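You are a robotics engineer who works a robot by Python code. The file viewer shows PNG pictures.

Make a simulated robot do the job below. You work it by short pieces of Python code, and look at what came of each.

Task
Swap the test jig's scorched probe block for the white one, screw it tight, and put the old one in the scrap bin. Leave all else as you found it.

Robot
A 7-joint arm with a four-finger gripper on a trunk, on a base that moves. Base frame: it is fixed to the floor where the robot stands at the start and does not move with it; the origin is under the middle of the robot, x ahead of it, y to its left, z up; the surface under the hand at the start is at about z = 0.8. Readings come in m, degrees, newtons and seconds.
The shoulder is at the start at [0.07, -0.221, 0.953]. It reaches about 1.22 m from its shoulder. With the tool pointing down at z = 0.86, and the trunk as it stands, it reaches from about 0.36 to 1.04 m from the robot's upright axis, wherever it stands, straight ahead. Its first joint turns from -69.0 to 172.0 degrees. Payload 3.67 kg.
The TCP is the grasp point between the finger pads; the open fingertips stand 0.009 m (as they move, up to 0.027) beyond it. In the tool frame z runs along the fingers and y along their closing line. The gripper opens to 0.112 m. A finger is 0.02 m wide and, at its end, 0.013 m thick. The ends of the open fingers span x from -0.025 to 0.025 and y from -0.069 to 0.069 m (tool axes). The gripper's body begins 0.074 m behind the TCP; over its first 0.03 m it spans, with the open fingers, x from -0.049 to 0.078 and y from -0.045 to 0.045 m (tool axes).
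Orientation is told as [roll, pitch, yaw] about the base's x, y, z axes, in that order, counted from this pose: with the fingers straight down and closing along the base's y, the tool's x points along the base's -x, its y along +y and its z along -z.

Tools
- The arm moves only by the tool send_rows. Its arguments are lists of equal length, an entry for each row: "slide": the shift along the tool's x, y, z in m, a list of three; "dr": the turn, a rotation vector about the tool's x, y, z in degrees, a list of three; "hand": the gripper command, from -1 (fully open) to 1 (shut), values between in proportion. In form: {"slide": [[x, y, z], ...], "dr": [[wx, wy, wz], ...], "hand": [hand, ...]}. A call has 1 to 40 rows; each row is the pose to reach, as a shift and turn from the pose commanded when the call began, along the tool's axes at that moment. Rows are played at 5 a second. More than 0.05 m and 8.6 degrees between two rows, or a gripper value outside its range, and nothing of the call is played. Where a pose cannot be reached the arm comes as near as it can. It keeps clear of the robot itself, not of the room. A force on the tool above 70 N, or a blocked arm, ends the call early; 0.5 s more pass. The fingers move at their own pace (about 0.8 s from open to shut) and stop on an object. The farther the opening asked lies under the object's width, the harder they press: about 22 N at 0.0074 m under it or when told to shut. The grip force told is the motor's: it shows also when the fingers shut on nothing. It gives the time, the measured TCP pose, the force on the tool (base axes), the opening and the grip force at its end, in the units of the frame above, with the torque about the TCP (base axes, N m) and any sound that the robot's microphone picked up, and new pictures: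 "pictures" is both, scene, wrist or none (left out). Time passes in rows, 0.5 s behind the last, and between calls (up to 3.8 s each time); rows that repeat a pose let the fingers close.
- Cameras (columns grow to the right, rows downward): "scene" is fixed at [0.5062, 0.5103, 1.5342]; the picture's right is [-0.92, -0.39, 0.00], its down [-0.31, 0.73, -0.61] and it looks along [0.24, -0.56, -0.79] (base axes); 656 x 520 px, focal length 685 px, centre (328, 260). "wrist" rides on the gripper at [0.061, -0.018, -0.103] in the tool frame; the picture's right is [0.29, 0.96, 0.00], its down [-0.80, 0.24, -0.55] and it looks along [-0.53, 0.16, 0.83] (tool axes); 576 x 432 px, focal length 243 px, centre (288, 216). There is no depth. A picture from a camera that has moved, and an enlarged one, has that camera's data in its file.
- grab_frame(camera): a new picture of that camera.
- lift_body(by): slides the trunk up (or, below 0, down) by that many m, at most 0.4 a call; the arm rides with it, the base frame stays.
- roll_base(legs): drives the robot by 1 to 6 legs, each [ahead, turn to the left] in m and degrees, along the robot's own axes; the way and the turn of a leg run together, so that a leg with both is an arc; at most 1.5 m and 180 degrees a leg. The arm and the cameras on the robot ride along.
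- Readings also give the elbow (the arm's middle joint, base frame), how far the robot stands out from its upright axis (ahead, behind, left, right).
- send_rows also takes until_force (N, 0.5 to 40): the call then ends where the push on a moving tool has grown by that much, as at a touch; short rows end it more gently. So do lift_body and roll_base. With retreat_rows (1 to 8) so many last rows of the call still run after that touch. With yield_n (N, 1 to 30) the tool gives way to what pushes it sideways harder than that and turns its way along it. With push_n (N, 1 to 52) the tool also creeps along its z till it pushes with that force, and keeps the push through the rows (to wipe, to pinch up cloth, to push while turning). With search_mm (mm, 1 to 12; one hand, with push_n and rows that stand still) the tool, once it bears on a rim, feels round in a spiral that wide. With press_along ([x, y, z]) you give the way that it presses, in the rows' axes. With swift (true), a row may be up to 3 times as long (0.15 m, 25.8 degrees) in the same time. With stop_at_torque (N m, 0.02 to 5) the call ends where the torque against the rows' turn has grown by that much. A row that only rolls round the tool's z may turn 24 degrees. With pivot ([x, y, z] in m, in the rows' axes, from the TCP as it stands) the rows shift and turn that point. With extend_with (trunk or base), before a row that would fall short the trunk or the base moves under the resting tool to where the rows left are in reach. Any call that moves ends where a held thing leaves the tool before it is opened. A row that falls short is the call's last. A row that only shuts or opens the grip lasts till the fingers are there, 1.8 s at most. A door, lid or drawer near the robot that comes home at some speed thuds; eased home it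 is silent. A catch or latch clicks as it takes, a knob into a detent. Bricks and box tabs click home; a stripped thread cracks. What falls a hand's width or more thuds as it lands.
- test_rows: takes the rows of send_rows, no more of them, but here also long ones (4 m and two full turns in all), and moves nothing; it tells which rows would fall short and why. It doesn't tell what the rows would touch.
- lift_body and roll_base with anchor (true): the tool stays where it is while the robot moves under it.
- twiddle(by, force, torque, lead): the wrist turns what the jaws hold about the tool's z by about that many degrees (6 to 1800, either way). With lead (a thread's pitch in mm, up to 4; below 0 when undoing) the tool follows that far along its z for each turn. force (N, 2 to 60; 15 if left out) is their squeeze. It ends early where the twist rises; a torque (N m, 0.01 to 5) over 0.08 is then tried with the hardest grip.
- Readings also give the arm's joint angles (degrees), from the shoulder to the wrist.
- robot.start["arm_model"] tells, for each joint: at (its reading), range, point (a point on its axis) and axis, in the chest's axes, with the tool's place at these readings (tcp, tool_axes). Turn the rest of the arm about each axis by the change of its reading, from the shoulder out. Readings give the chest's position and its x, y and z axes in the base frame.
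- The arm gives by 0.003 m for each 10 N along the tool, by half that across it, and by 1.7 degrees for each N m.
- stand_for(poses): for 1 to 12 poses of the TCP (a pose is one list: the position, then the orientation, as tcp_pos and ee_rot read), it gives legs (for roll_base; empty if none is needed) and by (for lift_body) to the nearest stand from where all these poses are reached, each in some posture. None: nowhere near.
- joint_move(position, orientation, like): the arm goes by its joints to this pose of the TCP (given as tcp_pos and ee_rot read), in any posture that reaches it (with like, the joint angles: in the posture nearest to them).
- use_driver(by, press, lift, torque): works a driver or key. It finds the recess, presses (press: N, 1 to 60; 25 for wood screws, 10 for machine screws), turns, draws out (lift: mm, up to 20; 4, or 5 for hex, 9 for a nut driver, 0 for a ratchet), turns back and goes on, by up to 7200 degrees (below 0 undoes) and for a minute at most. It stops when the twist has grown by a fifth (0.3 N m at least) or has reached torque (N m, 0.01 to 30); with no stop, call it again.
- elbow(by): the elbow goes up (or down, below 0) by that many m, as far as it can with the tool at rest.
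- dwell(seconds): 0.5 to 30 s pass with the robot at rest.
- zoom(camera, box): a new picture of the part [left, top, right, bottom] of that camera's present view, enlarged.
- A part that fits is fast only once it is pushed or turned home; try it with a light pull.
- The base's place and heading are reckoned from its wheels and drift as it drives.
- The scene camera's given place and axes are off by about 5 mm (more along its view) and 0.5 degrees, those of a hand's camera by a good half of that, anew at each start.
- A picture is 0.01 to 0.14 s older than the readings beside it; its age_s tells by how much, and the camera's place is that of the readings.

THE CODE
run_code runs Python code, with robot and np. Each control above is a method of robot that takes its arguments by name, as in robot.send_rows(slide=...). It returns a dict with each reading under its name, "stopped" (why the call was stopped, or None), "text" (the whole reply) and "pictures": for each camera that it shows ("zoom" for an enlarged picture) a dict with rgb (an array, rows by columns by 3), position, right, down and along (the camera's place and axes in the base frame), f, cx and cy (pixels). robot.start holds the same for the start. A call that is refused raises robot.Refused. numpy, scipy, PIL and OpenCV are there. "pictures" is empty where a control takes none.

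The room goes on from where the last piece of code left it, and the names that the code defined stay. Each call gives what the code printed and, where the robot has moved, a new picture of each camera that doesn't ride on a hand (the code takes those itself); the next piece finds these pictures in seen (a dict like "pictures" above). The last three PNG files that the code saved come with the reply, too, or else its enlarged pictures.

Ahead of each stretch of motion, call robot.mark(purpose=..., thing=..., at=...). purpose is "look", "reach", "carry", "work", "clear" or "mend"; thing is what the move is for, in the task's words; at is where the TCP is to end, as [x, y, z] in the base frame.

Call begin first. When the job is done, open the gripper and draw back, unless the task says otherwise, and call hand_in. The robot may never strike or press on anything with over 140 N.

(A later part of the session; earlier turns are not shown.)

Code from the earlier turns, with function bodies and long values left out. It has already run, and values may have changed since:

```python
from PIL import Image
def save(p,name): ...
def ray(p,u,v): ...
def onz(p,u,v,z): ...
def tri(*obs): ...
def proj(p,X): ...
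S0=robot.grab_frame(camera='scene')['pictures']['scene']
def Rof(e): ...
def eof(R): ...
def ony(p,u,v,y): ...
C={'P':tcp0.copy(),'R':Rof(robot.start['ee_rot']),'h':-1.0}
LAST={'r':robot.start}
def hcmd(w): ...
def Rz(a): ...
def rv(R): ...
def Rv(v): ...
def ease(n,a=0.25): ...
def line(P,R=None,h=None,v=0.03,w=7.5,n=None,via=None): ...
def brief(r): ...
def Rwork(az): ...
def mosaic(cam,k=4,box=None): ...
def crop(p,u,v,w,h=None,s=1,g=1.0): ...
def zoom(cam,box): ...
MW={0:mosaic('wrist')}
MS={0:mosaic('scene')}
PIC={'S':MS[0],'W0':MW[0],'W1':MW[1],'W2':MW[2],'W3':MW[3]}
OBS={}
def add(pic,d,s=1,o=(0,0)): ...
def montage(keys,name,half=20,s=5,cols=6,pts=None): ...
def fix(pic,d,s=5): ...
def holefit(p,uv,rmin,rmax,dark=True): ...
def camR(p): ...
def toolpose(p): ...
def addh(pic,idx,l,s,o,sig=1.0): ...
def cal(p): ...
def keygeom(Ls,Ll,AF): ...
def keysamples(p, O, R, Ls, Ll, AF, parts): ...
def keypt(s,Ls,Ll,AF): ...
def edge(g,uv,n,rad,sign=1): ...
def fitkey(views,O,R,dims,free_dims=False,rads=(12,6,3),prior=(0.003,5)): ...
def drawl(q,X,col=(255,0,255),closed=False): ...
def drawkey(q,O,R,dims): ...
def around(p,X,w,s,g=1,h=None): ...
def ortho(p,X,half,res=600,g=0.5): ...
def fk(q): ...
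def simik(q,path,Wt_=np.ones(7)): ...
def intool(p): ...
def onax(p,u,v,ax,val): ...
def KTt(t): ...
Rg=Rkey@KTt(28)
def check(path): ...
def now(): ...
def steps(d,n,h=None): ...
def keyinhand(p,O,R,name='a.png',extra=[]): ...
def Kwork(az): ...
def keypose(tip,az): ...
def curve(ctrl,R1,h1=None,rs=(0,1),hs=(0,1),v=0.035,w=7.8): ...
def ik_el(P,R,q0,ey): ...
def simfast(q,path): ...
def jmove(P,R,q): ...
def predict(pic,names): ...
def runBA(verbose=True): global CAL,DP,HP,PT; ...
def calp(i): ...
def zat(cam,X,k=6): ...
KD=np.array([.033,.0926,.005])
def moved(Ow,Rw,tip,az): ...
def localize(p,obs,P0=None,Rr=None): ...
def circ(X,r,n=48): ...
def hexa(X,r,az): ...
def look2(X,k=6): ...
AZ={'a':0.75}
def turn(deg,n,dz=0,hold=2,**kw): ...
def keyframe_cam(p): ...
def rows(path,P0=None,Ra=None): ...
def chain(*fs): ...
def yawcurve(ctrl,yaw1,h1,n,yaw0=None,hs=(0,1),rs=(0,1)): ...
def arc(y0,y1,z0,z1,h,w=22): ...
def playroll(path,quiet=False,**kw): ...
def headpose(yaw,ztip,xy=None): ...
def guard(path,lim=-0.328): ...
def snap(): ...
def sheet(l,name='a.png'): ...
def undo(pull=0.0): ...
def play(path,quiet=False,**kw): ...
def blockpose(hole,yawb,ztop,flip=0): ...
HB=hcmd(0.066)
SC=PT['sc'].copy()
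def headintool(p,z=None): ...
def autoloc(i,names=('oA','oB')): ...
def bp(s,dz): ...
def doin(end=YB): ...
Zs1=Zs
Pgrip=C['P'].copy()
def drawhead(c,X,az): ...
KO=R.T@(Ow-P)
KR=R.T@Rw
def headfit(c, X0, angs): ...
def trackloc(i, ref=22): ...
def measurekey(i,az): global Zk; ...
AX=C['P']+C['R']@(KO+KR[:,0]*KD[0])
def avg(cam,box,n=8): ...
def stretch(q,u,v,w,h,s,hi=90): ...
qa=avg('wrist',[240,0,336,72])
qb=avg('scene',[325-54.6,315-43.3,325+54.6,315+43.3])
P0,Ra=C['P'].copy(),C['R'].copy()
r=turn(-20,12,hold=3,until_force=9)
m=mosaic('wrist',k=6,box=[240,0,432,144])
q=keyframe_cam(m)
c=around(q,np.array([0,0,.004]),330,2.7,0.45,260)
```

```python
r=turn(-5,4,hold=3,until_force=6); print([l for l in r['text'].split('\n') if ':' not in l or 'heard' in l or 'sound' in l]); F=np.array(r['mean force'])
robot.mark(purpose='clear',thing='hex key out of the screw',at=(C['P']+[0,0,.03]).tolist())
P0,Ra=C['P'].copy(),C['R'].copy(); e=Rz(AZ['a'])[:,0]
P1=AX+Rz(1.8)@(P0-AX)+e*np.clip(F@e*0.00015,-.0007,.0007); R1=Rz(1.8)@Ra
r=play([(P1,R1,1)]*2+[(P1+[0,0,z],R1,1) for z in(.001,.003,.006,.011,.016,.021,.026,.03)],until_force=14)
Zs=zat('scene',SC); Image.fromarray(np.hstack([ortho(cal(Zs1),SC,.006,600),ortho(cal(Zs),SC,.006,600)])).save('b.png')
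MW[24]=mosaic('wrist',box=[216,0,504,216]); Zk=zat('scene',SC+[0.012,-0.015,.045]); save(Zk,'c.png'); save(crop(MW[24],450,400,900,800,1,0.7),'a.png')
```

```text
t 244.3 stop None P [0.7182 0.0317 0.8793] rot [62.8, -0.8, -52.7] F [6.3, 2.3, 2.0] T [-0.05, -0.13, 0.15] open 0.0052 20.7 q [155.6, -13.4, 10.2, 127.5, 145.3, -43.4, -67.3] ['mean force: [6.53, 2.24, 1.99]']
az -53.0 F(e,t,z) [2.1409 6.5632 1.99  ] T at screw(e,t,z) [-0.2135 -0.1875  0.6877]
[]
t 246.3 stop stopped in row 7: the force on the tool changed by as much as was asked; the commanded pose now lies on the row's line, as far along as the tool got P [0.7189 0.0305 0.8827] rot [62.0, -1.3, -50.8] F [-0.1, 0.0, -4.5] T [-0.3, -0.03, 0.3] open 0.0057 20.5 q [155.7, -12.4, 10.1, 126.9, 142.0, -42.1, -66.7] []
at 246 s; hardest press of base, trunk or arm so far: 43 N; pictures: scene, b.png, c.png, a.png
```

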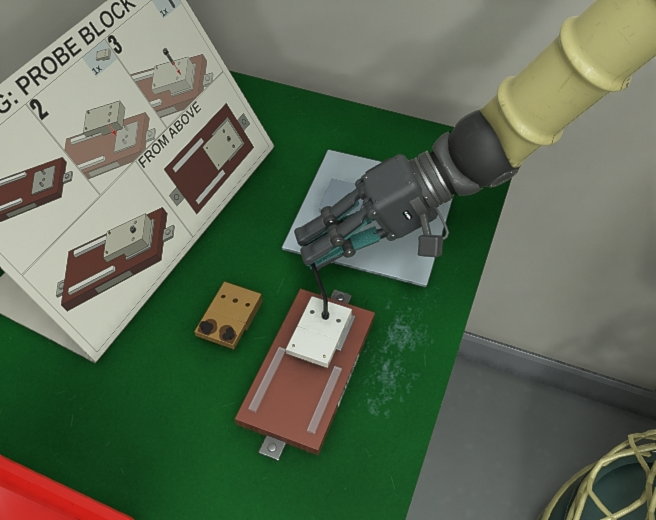

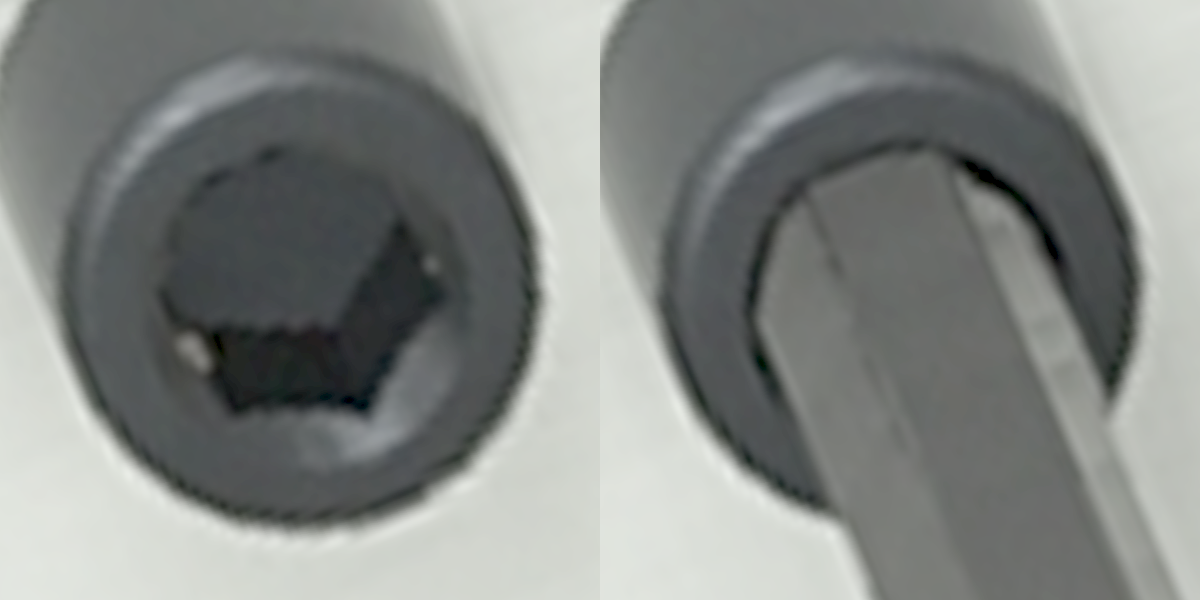

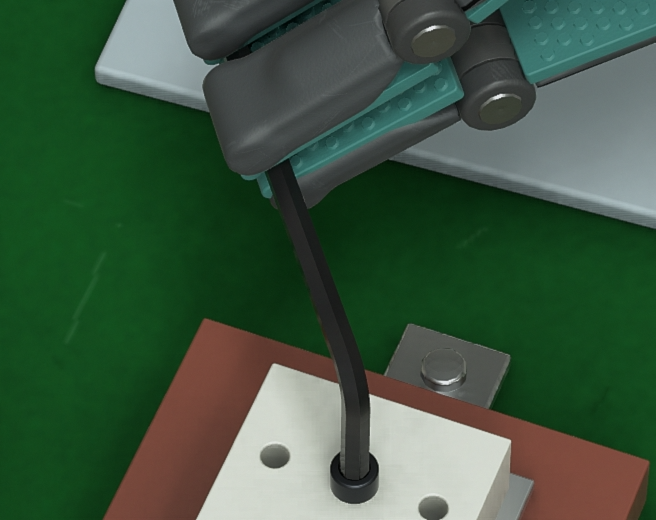

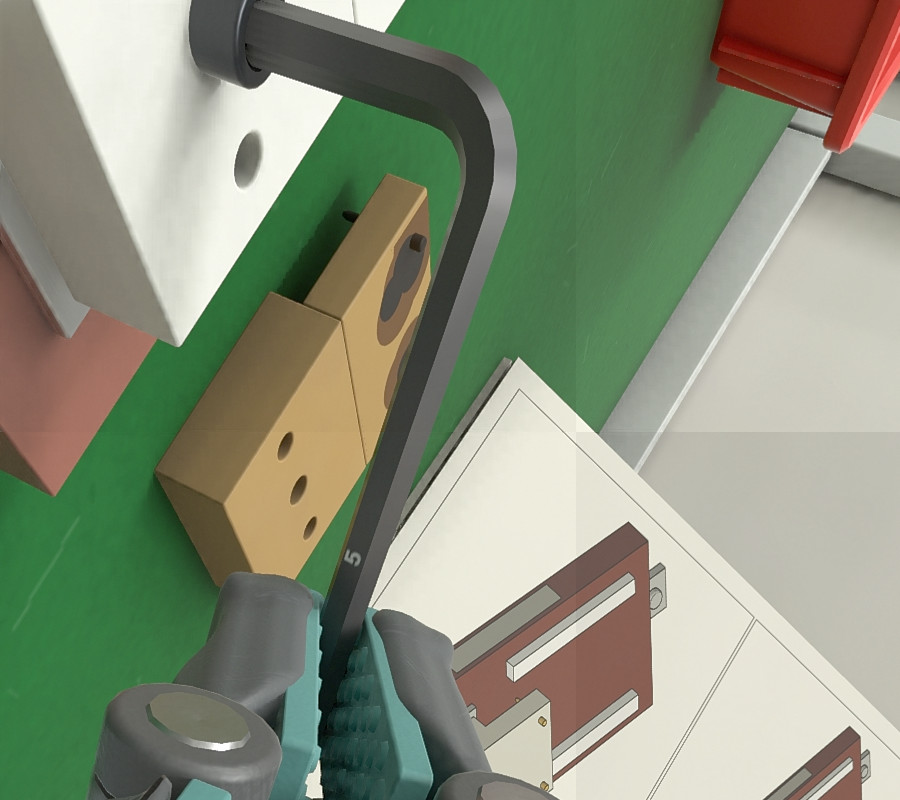

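```python
print(r['text']); print(C['P'],eof(C['R']))
MW[25]=mosaic('wrist',box=[100,0,532,216]); PIC['W25']=MW[25]; Zk=zat('scene',SC+[.012,-.015,.03])
ks=predict('W25',['oA','o1','j1']); montage(ks,'a.png',half=40,s=2.5)
```

```text
time_s: 246.3
tcp_pos: [0.7189, 0.0305, 0.8827]
ee_rot: [62.0, -1.3, -50.8]
ft_force: [-0.1, 0.0, -4.5]
wrist_torque: [-0.3, -0.03, 0.3]
opening: 0.0057
grip_force: 20.5
joint angles: [155.7, -12.4, 10.1, 126.9, 142.0, -42.1, -66.7]
elbow: [0.3133, -0.1035, 1.396]
joints allow a turn about the tool's z of: [280.0, 0.0]
trunk travel left (down, up): [-0.397, 0.443]
robot x, y, heading: [-0.0032, 0.002, -0.1]
stands out: [0.757, 0.28, 0.3, 0.301]
chest position: [-0.0002, -0.0006, 0.9502]
chest axes: [[1.0, -0.0002, -0.0003], [0.0002, 1.0, -0.0002], [0.0003, 0.0002, 1.0]]
hardest press of base, trunk or arm so far: 43 N
stopped in row 7: the force on the tool changed by as much as was asked; the commanded pose now lies on the row's line, as far along as the tool got
[0.7179 0.0303 0.8826] [ 62.5305  -0.2036 -51.213 ]
at 246 s; hardest press of base, trunk or arm so far: 43 N; pictures: a.png
```

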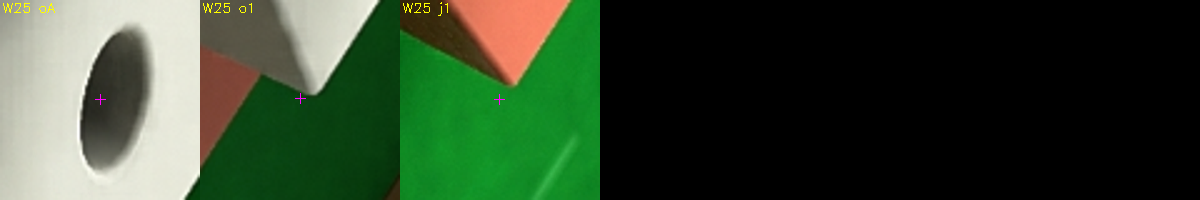

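```python
fix('W25',dict(oA=(15,-2),o1=(16,-1),j1=(14,-11)),2.5)
q=localize(MW[25],[(PT[k[1]]+(np.array([.0004,-.0003,0]) if k[1][0]=='o' else 0),OBS[k]) for k in ks]); P,R=q['TP']
Ow,Rw,kd=fitkey([(q,[('L',.014,.047,False),('S',.013,.026,False)]),(cal(Zk),[('L',.014,.047,False),('S',.014,.024,False)])],SC+[0,0,.030],Kwork(-52),KD,rads=(16,8,4,3),prior=(.001,2))
print('key world',rv(Rw@Kwork(-52).T),'in e,t,z',Rz(52)@rv(Rw@Kwork(-52).T),'tip-SC',Ow+Rw[:,0]*kd[0]-SC); O_=R.T@(Ow-P); R_=R.T@Rw
print('in hand',O_,rv(KTt(30)@R_),'grip pts',O_+R_[:,1]*.053,O_+R_[:,1]*.092,'P-C',P-C['P'])
F=np.array(r['ft_force']); T=np.array(r['wrist_torque'])+np.cross(P-SC,F); print(Rz(52)@F,Rz(52)@T)
c=around(q,Ow+Rw@[.012,.018,0],620,1.3,0.7); drawkey(c,Ow,Rw,kd); drawhead(c,SC,-50); save(c,'a.png')
c=around(cal(Zk),Ow+Rw@[.012,.018,0],390,2,0.6); drawkey(c,Ow,Rw,kd); save(c,'b.png')
```

```text
loc [ 0.     -0.0009 -0.0004 -0.0144  0.0011 -0.011 ] [ 0.3  0.3 -0.3 -0.5 -0.3  0.4]
n 86 med 0.23693697959848797 sd [0.0001 0.0001 0.     0.1376 0.2568 0.0795 0.     0.     0.    ]
key world [-1.9208  0.7087  2.0658] in e,t,z [-1.741  -1.0773  2.0658] tip-SC [-0.0007 -0.0009 -0.0029]
in hand [ 0.0774 -0.0004  0.0181] [-0.9889 -3.5402 -0.169 ] grip pts [ 0.0244 -0.0001  0.019 ] [-0.0146  0.0002  0.0196] P-C [ 0.0007  0.0013 -0.0001]
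[-0.0616 -0.0788 -4.5   ] [-0.0928  0.0898  0.293 ]
at 246 s; hardest press of base, trunk or arm so far: 43 N; pictures: a.png, b.png
```

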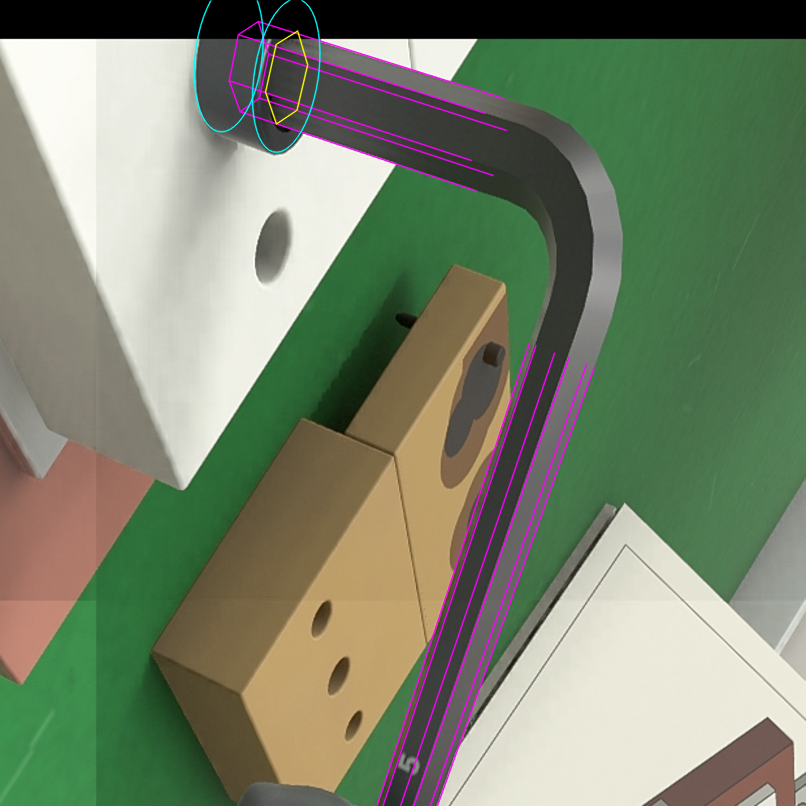

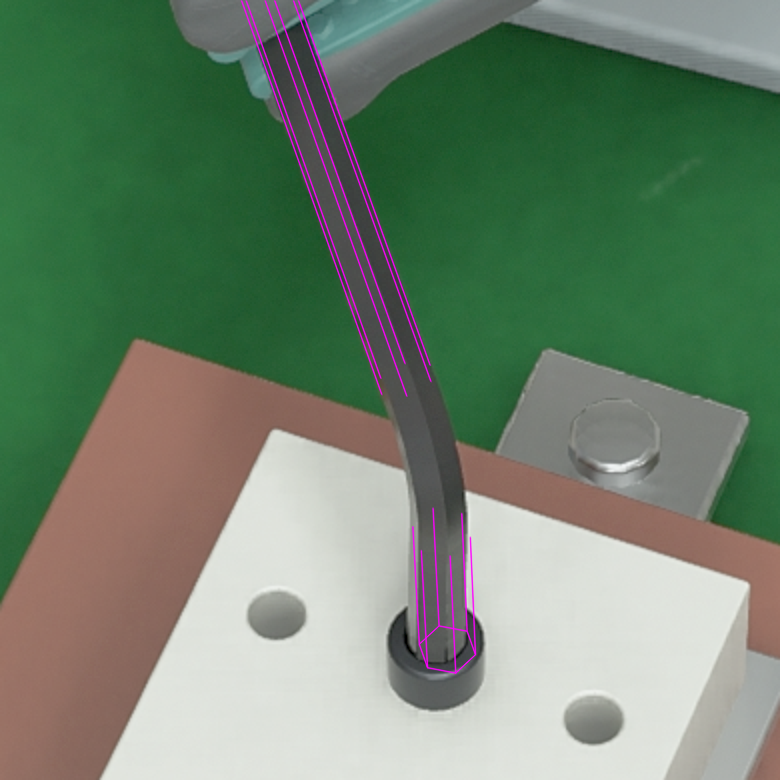

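```python
robot.mark(purpose='mend',thing='hex key wedged in the socket',at=(C['P']+[0,0,.03]).tolist())
AZ['a']=-51.2
r=turn(3.5,4,dz=-0.001,hold=2,until_force=8)
F=np.array(r['mean force']); Tz=(np.array(r['wrist_torque'])+np.cross(np.array(r['tcp_pos'])-AX,F))[2]
if abs(Tz)<0.1:
    P1,R1=C['P'].copy(),C['R'].copy()
    r=play([(P1+[0,0,z],R1,1) for z in(.001,.0025,.004,.006,.01,.015,.02,.025,.03)],until_force=6)
Zs=zat('scene',SC); Image.fromarray(np.hstack([ortho(cal(Zs1),SC,.006,600),ortho(cal(Zs),SC,.006,600)])).save('b.png')
MW[26]=mosaic('wrist',box=[216,0,504,216]); save(crop(MW[26],450,400,900,800,1,0.7),'a.png')
```

```text
t 247.7 stop None P [0.7229 0.0324 0.8832] rot [62.5, -0.2, -47.5] F [0.9, -0.4, 0.2] T [-0.02, 0.02, -0.03] open 0.0053 20.3 q [154.2, -9.6, 10.2, 125.7, 136.8, -42.4, -66.0] ['mean force: [0.06, 0.27, -0.27]']
az -47.7 F(e,t,z) [-0.1593  0.2261 -0.27  ] T at screw(e,t,z) [-0.0335  0.0129 -0.015 ]
t 249.8 stop None P [0.723  0.0329 0.9124] rot [62.4, -0.2, -47.6] F [0.8, 0.6, -0.7] T [-0.02, -0.01, 0.0] open 0.0053 20.4 q [157.0, -8.0, 11.0, 125.2, 134.1, -39.2, -63.2] []
at 250 s; hardest press of base, trunk or arm so far: 43 N; pictures: scene, b.png, a.png
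```

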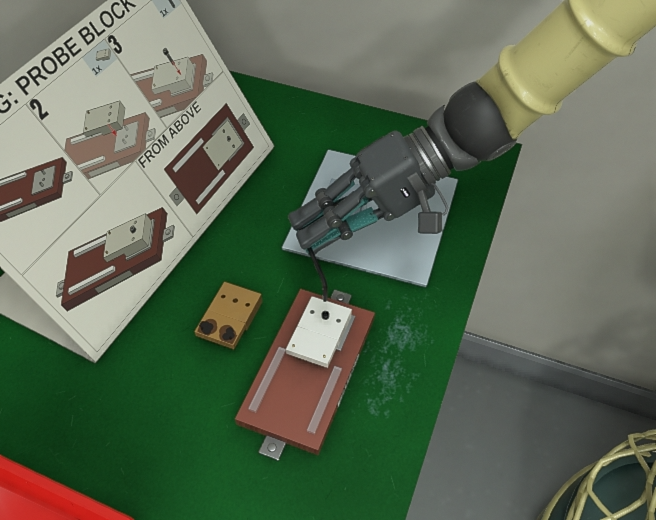

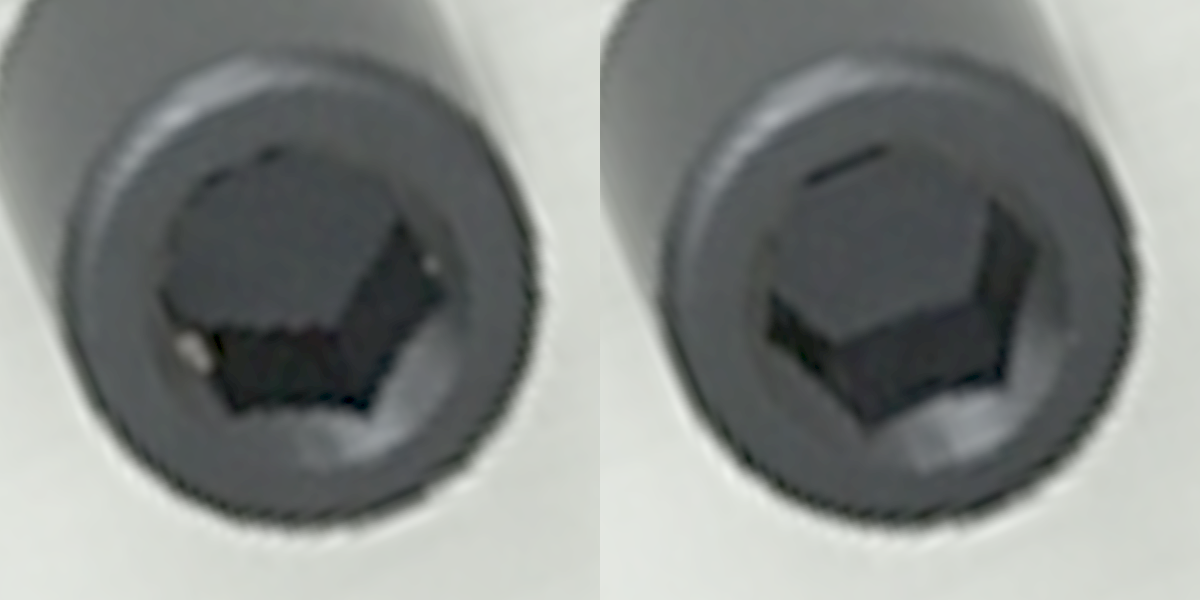

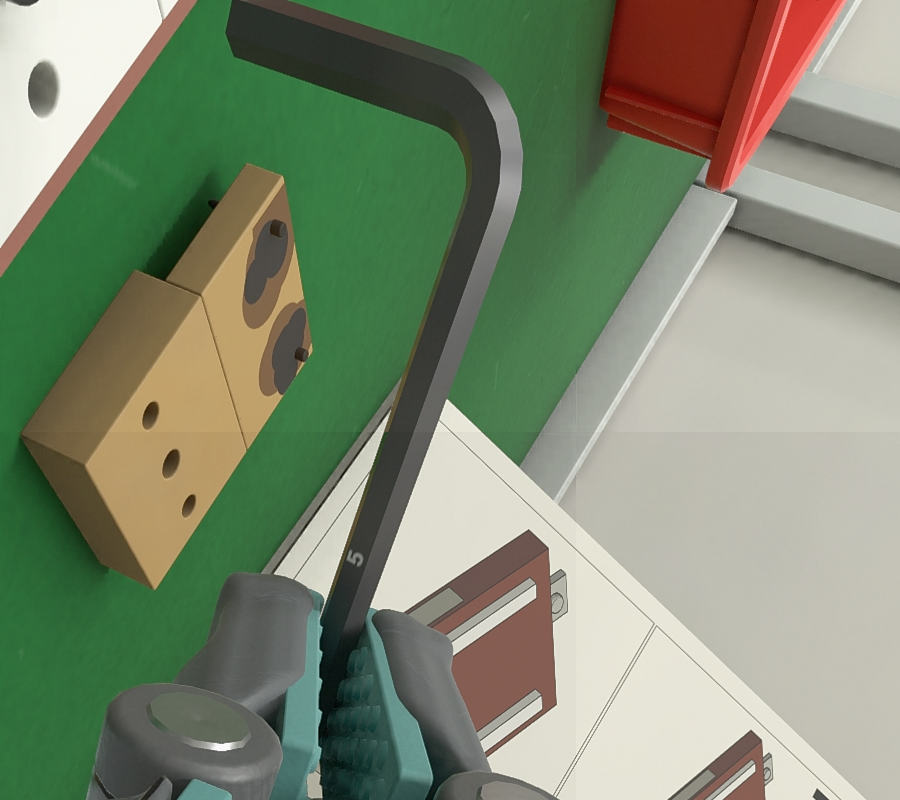

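```python
Pback=Pgrip+np.array([0,0.001,0]); 
path=curve([C['P']+[0,-.01,.05],Pback+[0,0,.12],Pback+[0,0,.009]],Rg,rs=(0,0.85))
s=simik(LAST['r']['joint angles'],path); print(s[::2].round(2),s[-1].round(2))
print(np.array([np.r_[p+R@(KO+KR[:,0]*KD[0]),p-.2215*R[:,2]] for p,R,h in path])[::2])
print(robot.test_rows(**rows(path))['text'])
q0=np.array(LAST['r']['joint angles']); qt=ik_el(Pback+[0,0,.09],Rg,np.array([158,-12,12,115,4,-15,-80.]),-0.12); print(qt)
for s in np.linspace(0,1,9):
    p,Rc,J,e=fk(q0+(qt-q0)*s); print('   ',p,p+Rc@(KO+KR[:,0]*KD[0]),e)
```

```text
[[ 156.72   -8.28   10.74  125.29  134.48  -39.81  -63.77    0.31   -0.14    1.41]
 [ 157.11   -7.91   10.29  124.47  129.29  -38.66  -64.81    0.3    -0.14    1.41]
 [ 158.06   -7.21    9.41  122.32  116.23  -36.12  -66.18    0.3    -0.15    1.42]
 [ 159.2    -7.65    8.06  119.77  100.84  -34.98  -66.05    0.29   -0.15    1.42]
 [ 160.27  -10.09    5.88  117.32   87.61  -36.51  -66.88    0.28   -0.13    1.42]
 [ 161.08  -13.12    3.73  115.23   77.48  -38.53  -70.62    0.27   -0.1     1.42]
 [ 161.66  -15.89    2.19  113.7    69.48  -39.45  -76.76    0.26   -0.08    1.41]
 [ 162.11  -18.27    1.4   112.9    62.92  -38.71  -84.51    0.26   -0.06    1.41]
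 [ 162.48  -20.24    1.4   112.93   57.44  -36.08  -93.35    0.25   -0.04    1.41]
 [ 162.72  -21.71    2.21  113.79   52.75  -31.39 -102.85    0.25   -0.03    1.4 ]
 [ 162.62  -22.46    3.78  115.37   48.68  -24.78 -112.28    0.25   -0.02    1.4 ]
 [ 161.53  -21.97    5.28  116.91   46.56  -18.77 -118.18    0.26   -0.02    1.4 ]
 [ 159.57  -20.71    6.24  117.76   46.69  -15.06 -120.      0.27   -0.03    1.39]
 [ 158.21  -19.88    6.84  118.12   46.98  -12.98 -120.66    0.28   -0.04    1.39]
 [ 157.94  -19.72    6.97  118.18   47.04  -12.58 -120.78    0.29   -0.04    1.39]] [ 157.94  -19.72    6.97  118.18   47.04  -12.58 -120.78    0.29   -0.04    1.39]
[[ 0.6826  0.1013  0.8697  0.5769 -0.0996  1.0142]
 [ 0.6794  0.0945  0.8677  0.5831 -0.1031  1.0227]
 [ 0.6741  0.0751  0.8642  0.5976 -0.1098  1.044 ]
 [ 0.6723  0.0479  0.8624  0.613  -0.1144  1.0686]
 [ 0.6752  0.0175  0.8619  0.6262 -0.115   1.0908]
 [ 0.6826 -0.0137  0.8628  0.6363 -0.1117  1.1091]
 [ 0.6938 -0.0438  0.8652  0.6425 -0.1048  1.1221]
 [ 0.7082 -0.0706  0.8685  0.6443 -0.095   1.1287]
 [ 0.7246 -0.0925  0.8722  0.6416 -0.0834  1.1279]
 [ 0.7418 -0.1079  0.8751  0.6346 -0.0709  1.1191]
 [ 0.7579 -0.1161  0.8755  0.6243 -0.0592  1.102 ]
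 [ 0.7665 -0.1194  0.8654  0.617  -0.0549  1.0796]
 [ 0.7675 -0.1219  0.8447  0.6159 -0.0566  1.0571]
 [ 0.7675 -0.1225  0.8306  0.6159 -0.0571  1.043 ]
 [ 0.7675 -0.1225  0.8278  0.6159 -0.0572  1.0402]]
every row is in reach
[163.1061 -10.4024  12.3542 115.6737   2.2823 -17.9919 -80.3901]
    [0.7219 0.0335 0.9147] [0.6821 0.1023 0.873 ] [ 0.3033 -0.1423  1.4112]
    [0.7009 0.0475 0.906 ] [0.6496 0.0945 0.8493] [ 0.2969 -0.1395  1.4139]
    [0.6827 0.0494 0.8962] [0.6278 0.07   0.8282] [ 0.2906 -0.1367  1.4164]
    [0.6703 0.0409 0.8877] [0.6201 0.0334 0.8137] [ 0.2842 -0.1339  1.4189]
    [0.6656 0.0249 0.8829] [ 0.6278 -0.0093  0.8089] [ 0.2778 -0.1311  1.4213]
    [0.6691 0.0046 0.8835] [ 0.6498 -0.0517  0.8162] [ 0.2713 -0.1283  1.4236]
    [ 0.6804 -0.0165  0.8907] [ 0.6834 -0.0877  0.8361] [ 0.2648 -0.1256  1.4257]
    [ 0.6979 -0.035   0.9049] [ 0.7243 -0.1124  0.8678] [ 0.2583 -0.1228  1.4278]
    [ 0.7195 -0.0485  0.9256] [ 0.7675 -0.1225  0.9088] [ 0.2518 -0.12    1.4297]
at 250 s; hardest press of base, trunk or arm so far: 43 N; pictures: scene
```

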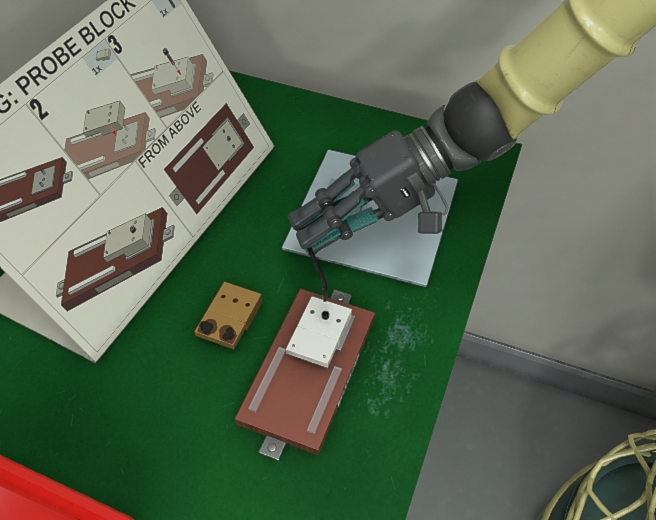

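```python
robot.mark(purpose='carry',thing='hex key back to its rest',at=Pback.tolist())
path=curve([C['P']+[0,-.01,.07],Pback+[0,0,.125],Pback+[0,0,.01]],Rg,rs=(0,0.85)); check(path)
r=play(path); print(r['elbow'],r['stands out'])
assert not r['stopped']
r=play(steps([0,0,-0.011],8)+steps([0,0,-0.011],1),until_force=2); print(C['P']-Pback)
save(zoom('scene',[300,175,400,255]),'b.png'); save(zoom('wrist',[190,0,430,180]),'a.png')
```

```text
pred q [ 158.  -19.    7.  118.   45.  -12. -119.] qmin [ 157.  -22.    2.  112.   44.  -40. -119.] qmax [163.  -7.  11. 125. 134. -12. -64.] elbow y min -0.155 rows 29
t 255.8 stop None P [ 0.7195 -0.0477  0.8468] rot [-27.9, 0.0, 94.9] F [-0.2, 1.0, -1.1] T [-0.04, 0.04, 0.0] open 0.0053 20.0 q [157.5, -14.4, 10.4, 118.0, 18.1, -10.1, -94.5] []
[0.2965, -0.0879, 1.3996] [0.747, 0.28, 0.3, 0.303]
t 257.9 stop None P [ 0.7199 -0.0469  0.8362] rot [-28.0, 0.0, 94.9] F [0.1, -0.7, 0.1] T [0.03, 0.05, -0.01] open 0.0053 20.5 q [156.5, -14.4, 10.5, 118.2, 17.9, -8.8, -94.4] []
[ 0.     0.    -0.001]
at 258 s; hardest press of base, trunk or arm so far: 43 N; pictures: scene, b.png, a.png
```

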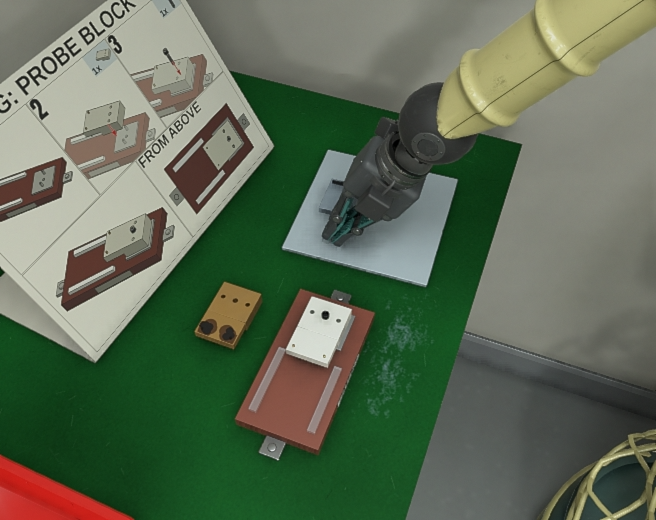

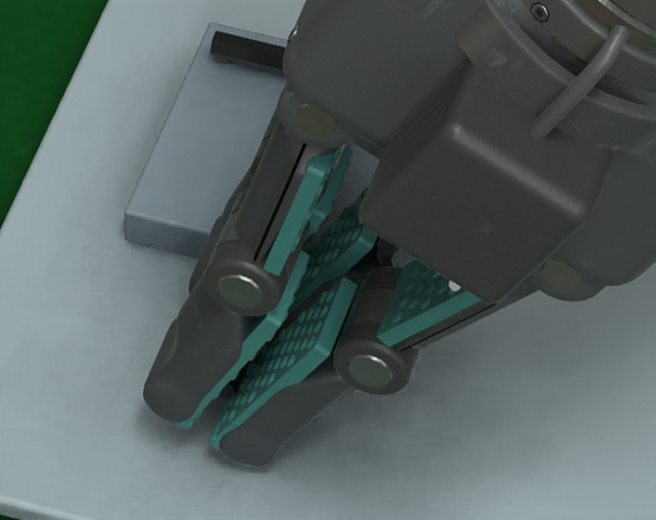

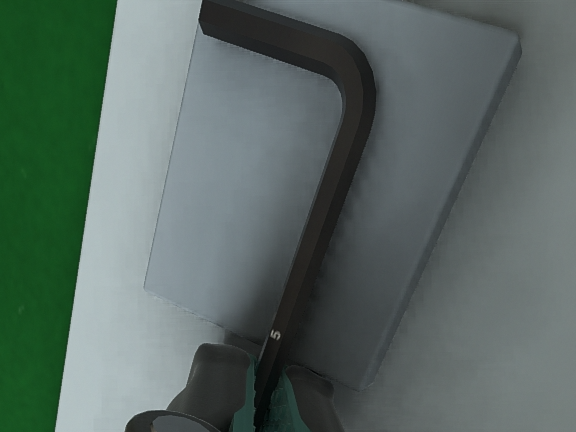

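```python
robot.mark(purpose='clear',thing='hex key',at=(C['P']-0.03*Rg[:,2]).tolist())
P0=C['P'].copy(); h=hcmd(0.0095)
r=play([(P0-d*Rg[:,2],Rg,h) for d in(0.0,0.0002,0.001,0.004,0.011,0.021,0.03)])
Zo=zat('scene',[0.80,0.125,0.818]); co=cal(Zo); ZO=0.8175
hs=[]
for s_ in(1,-1):
    X=np.array([0.7997+s_*.017,0.1145,ZO]); c,ab=holefit(Zo,proj(co,X),6,24); hs.append(onz(co,*c,ZO))
d=hs[0]-hs[1]; OY=np.degrees(np.arctan2(d[1],d[0])); HO_=(hs[0]+hs[1])/2; print(HO_,OY,np.linalg.norm(d)); assert abs(np.linalg.norm(d)-.034)<.002
C['P']=C['P']+0.5*(now()[0]-C['P'])
Po,Ro=blockpose(HO_,OY,ZO)
robot.mark(purpose='reach',thing='scorched probe block',at=Po.tolist())
path=curve([C['P']+[-.01,0,.04],Po+[0,0,.08],Po+[0,0,.06],Po],Ro,HB,rs=(0.1,.75),hs=(.2,.6),v=0.04); check(path); print(np.array([p+R@[0,0,.026] for p,R,h in path]))
r=play(path+path[-1:])
save(zoom('scene',[180,160,400,370]),'b.png')
q7=calp(7); save(crop(q7,1330,560,420,420,2.5),'a.png'); save(crop(MW[0],1560,1260,440,330,2.5),'c.png')
```

```text
t 259.9 stop None P [ 0.7047 -0.0488  0.8623] rot [-27.9, 0.0, 94.9] F [0.4, 0.2, -0.5] T [0.02, -0.02, -0.01] open 0.0103 0.1 q [160.0, -14.2, 11.0, 119.5, 17.5, -11.0, -93.7] []
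[0.8006 0.1132 0.8175] 1.7624334573010245 0.034075794226767146
pred q [140. -27.   7.  80.  18. -57. -78.] qmin [140. -27.   7.  79.  18. -60. -94.] qmax [161. -14.  11. 120.  19. -11. -78.] elbow y min -0.088 rows 11
[[ 0.7172 -0.048   0.8415]
 [ 0.7195 -0.0388  0.8528]
 [ 0.7307 -0.0126  0.8632]
 [ 0.7473  0.0212  0.869 ]
 [ 0.7647  0.0555  0.8701]
 [ 0.7797  0.0849  0.8665]
 [ 0.7903  0.1065  0.8581]
 [ 0.7967  0.1193  0.8445]
 [ 0.7998  0.1245  0.8256]
 [ 0.8002  0.1252  0.8077]
 [ 0.8002  0.1252  0.8035]]
t 264.1 stop None P [0.8    0.1254 0.8392] rot [-1.4, 0.1, 91.8] F [4.3, 0.8, 18.4] T [-0.08, -0.79, 0.03] open 0.068 5.1 q [129.8, -1.5, 41.2, 80.2, -35.3, -61.0, -43.4] []
at 264 s; hardest press of base, trunk or arm so far: 43 N; pictures: scene, b.png, a.png, c.png
```

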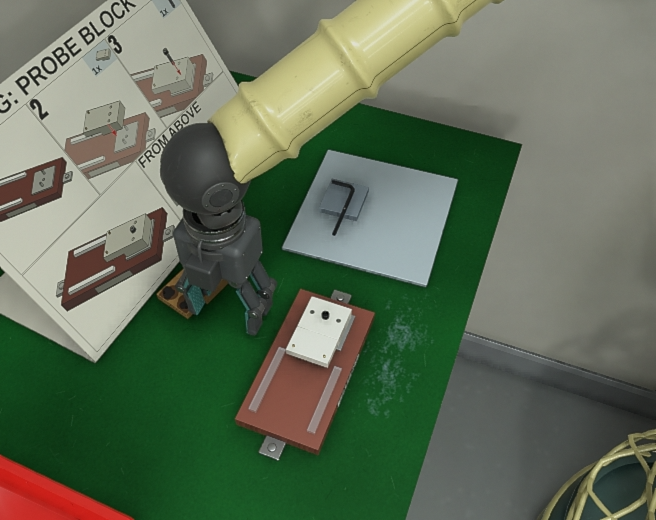

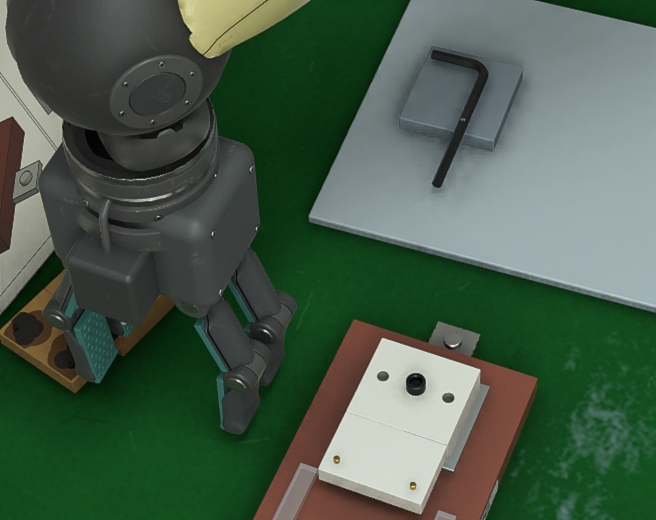

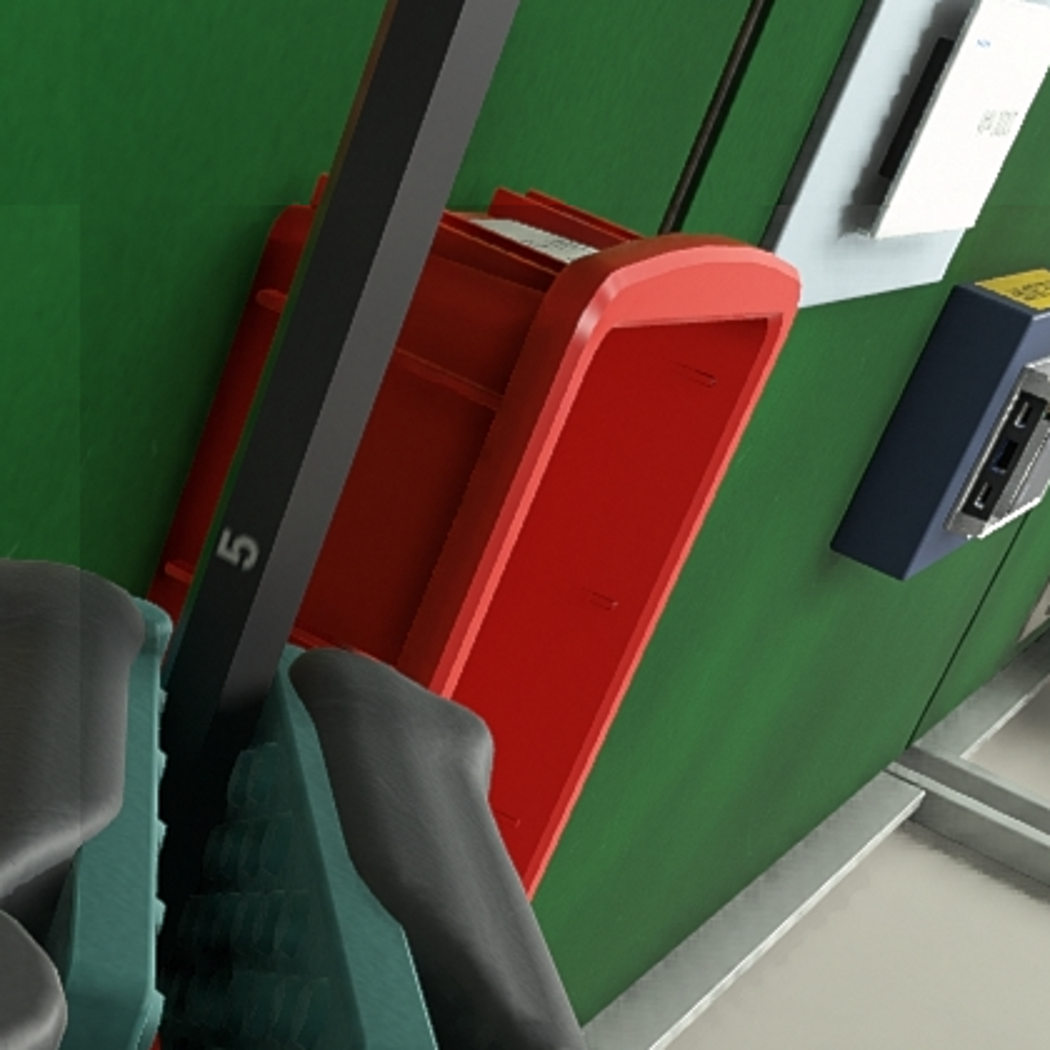

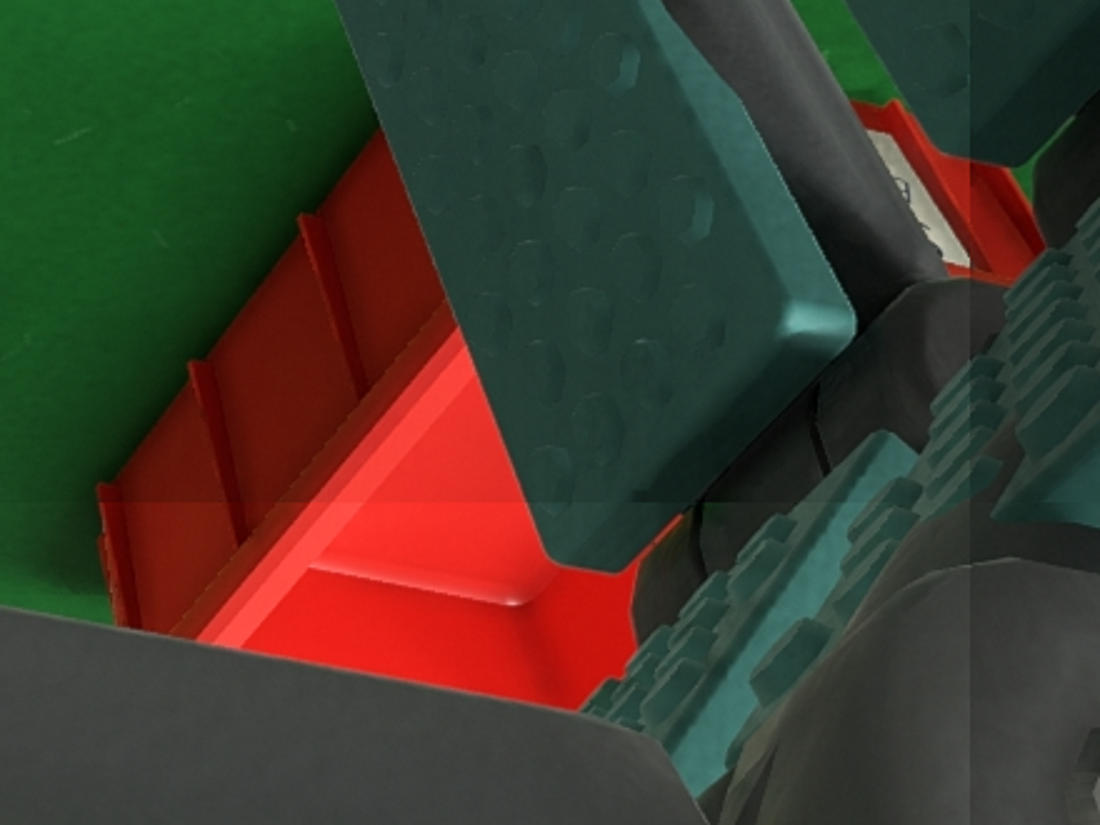

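```python
print(r['text'])
robot.mark(purpose='mend',thing='scorched probe block, nudged aside',at=(C['P']+[0,0,.045]).tolist())
path=line(C['P']+[0,0,.045],n=5); r=play(path); print(r['text'])
MW[27]=mosaic('wrist'); save(crop(MW[27],1152,864,2304,1728,0.5),'a.png'); MS[27]=mosaic('scene'); save(crop(MS[27],900,1150,800,700,1.4),'b.png')
A=np.asarray(robot.grab_frame(camera='scene')['pictures']['scene']['rgb']).astype(float); B=np.asarray(S0['rgb']).astype(float)
Image.fromarray(np.clip(np.abs(A-B)*3,0,255).astype(np.uint8)).resize((1312,1040)).save('c.png')
```

```text
time_s: 264.1
tcp_pos: [0.8, 0.1254, 0.8392]
ee_rot: [-1.4, 0.1, 91.8]
ft_force: [4.3, 0.8, 18.4]
wrist_torque: [-0.08, -0.79, 0.03]
opening: 0.068
grip_force: 5.1
joint angles: [129.8, -1.5, 41.2, 80.2, -35.3, -61.0, -43.4]
elbow: [0.4855, -0.1817, 1.2601]
joints allow a turn about the tool's z of: [100.0, -140.0]
trunk travel left (down, up): [-0.397, 0.443]
robot x, y, heading: [-0.0032, 0.002, -0.1]
stands out: [0.861, 0.28, 0.3, 0.3]
chest position: [-0.0006, 0.0006, 0.9504]
chest axes: [[1.0, 0.0, 0.0009], [0.0, 1.0, 0.0003], [-0.0009, -0.0003, 1.0]]
hardest press of base, trunk or arm so far: 43 N
t 265.7 stop None P [0.7998 0.1252 0.8758] rot [0.0, 0.2, 91.8] F [-0.5, -0.1, 0.3] T [0.0, -0.01, -0.02] open 0.0659 0.0 q [131.2, -1.1, 42.2, 78.5, -33.4, -65.2, -44.8] []
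time_s: 265.7
tcp_pos: [0.7998, 0.1252, 0.8758]
ee_rot: [0.0, 0.2, 91.8]
ft_force: [-0.5, -0.1, 0.3]
wrist_torque: [0.0, -0.01, -0.02]
opening: 0.0659
grip_force: 0.0
joint angles: [131.2, -1.1, 42.2, 78.5, -33.4, -65.2, -44.8]
elbow: [0.4773, -0.1894, 1.27]
joints allow a turn about the tool's z of: [100.0, -140.0]
trunk travel left (down, up): [-0.397, 0.443]
robot x, y, heading: [-0.0032, 0.002, -0.1]
stands out: [0.865, 0.28, 0.3, 0.301]
chest position: [0.0002, -0.0003, 0.9497]
chest axes: [[1.0, 0.0, -0.0003], [0.0, 1.0, 0.0002], [0.0003, -0.0002, 1.0]]
hardest press of base, trunk or arm so far: 43 N
at 266 s; hardest press of base, trunk or arm so far: 43 N; pictures: scene, a.png, b.png, c.png
```

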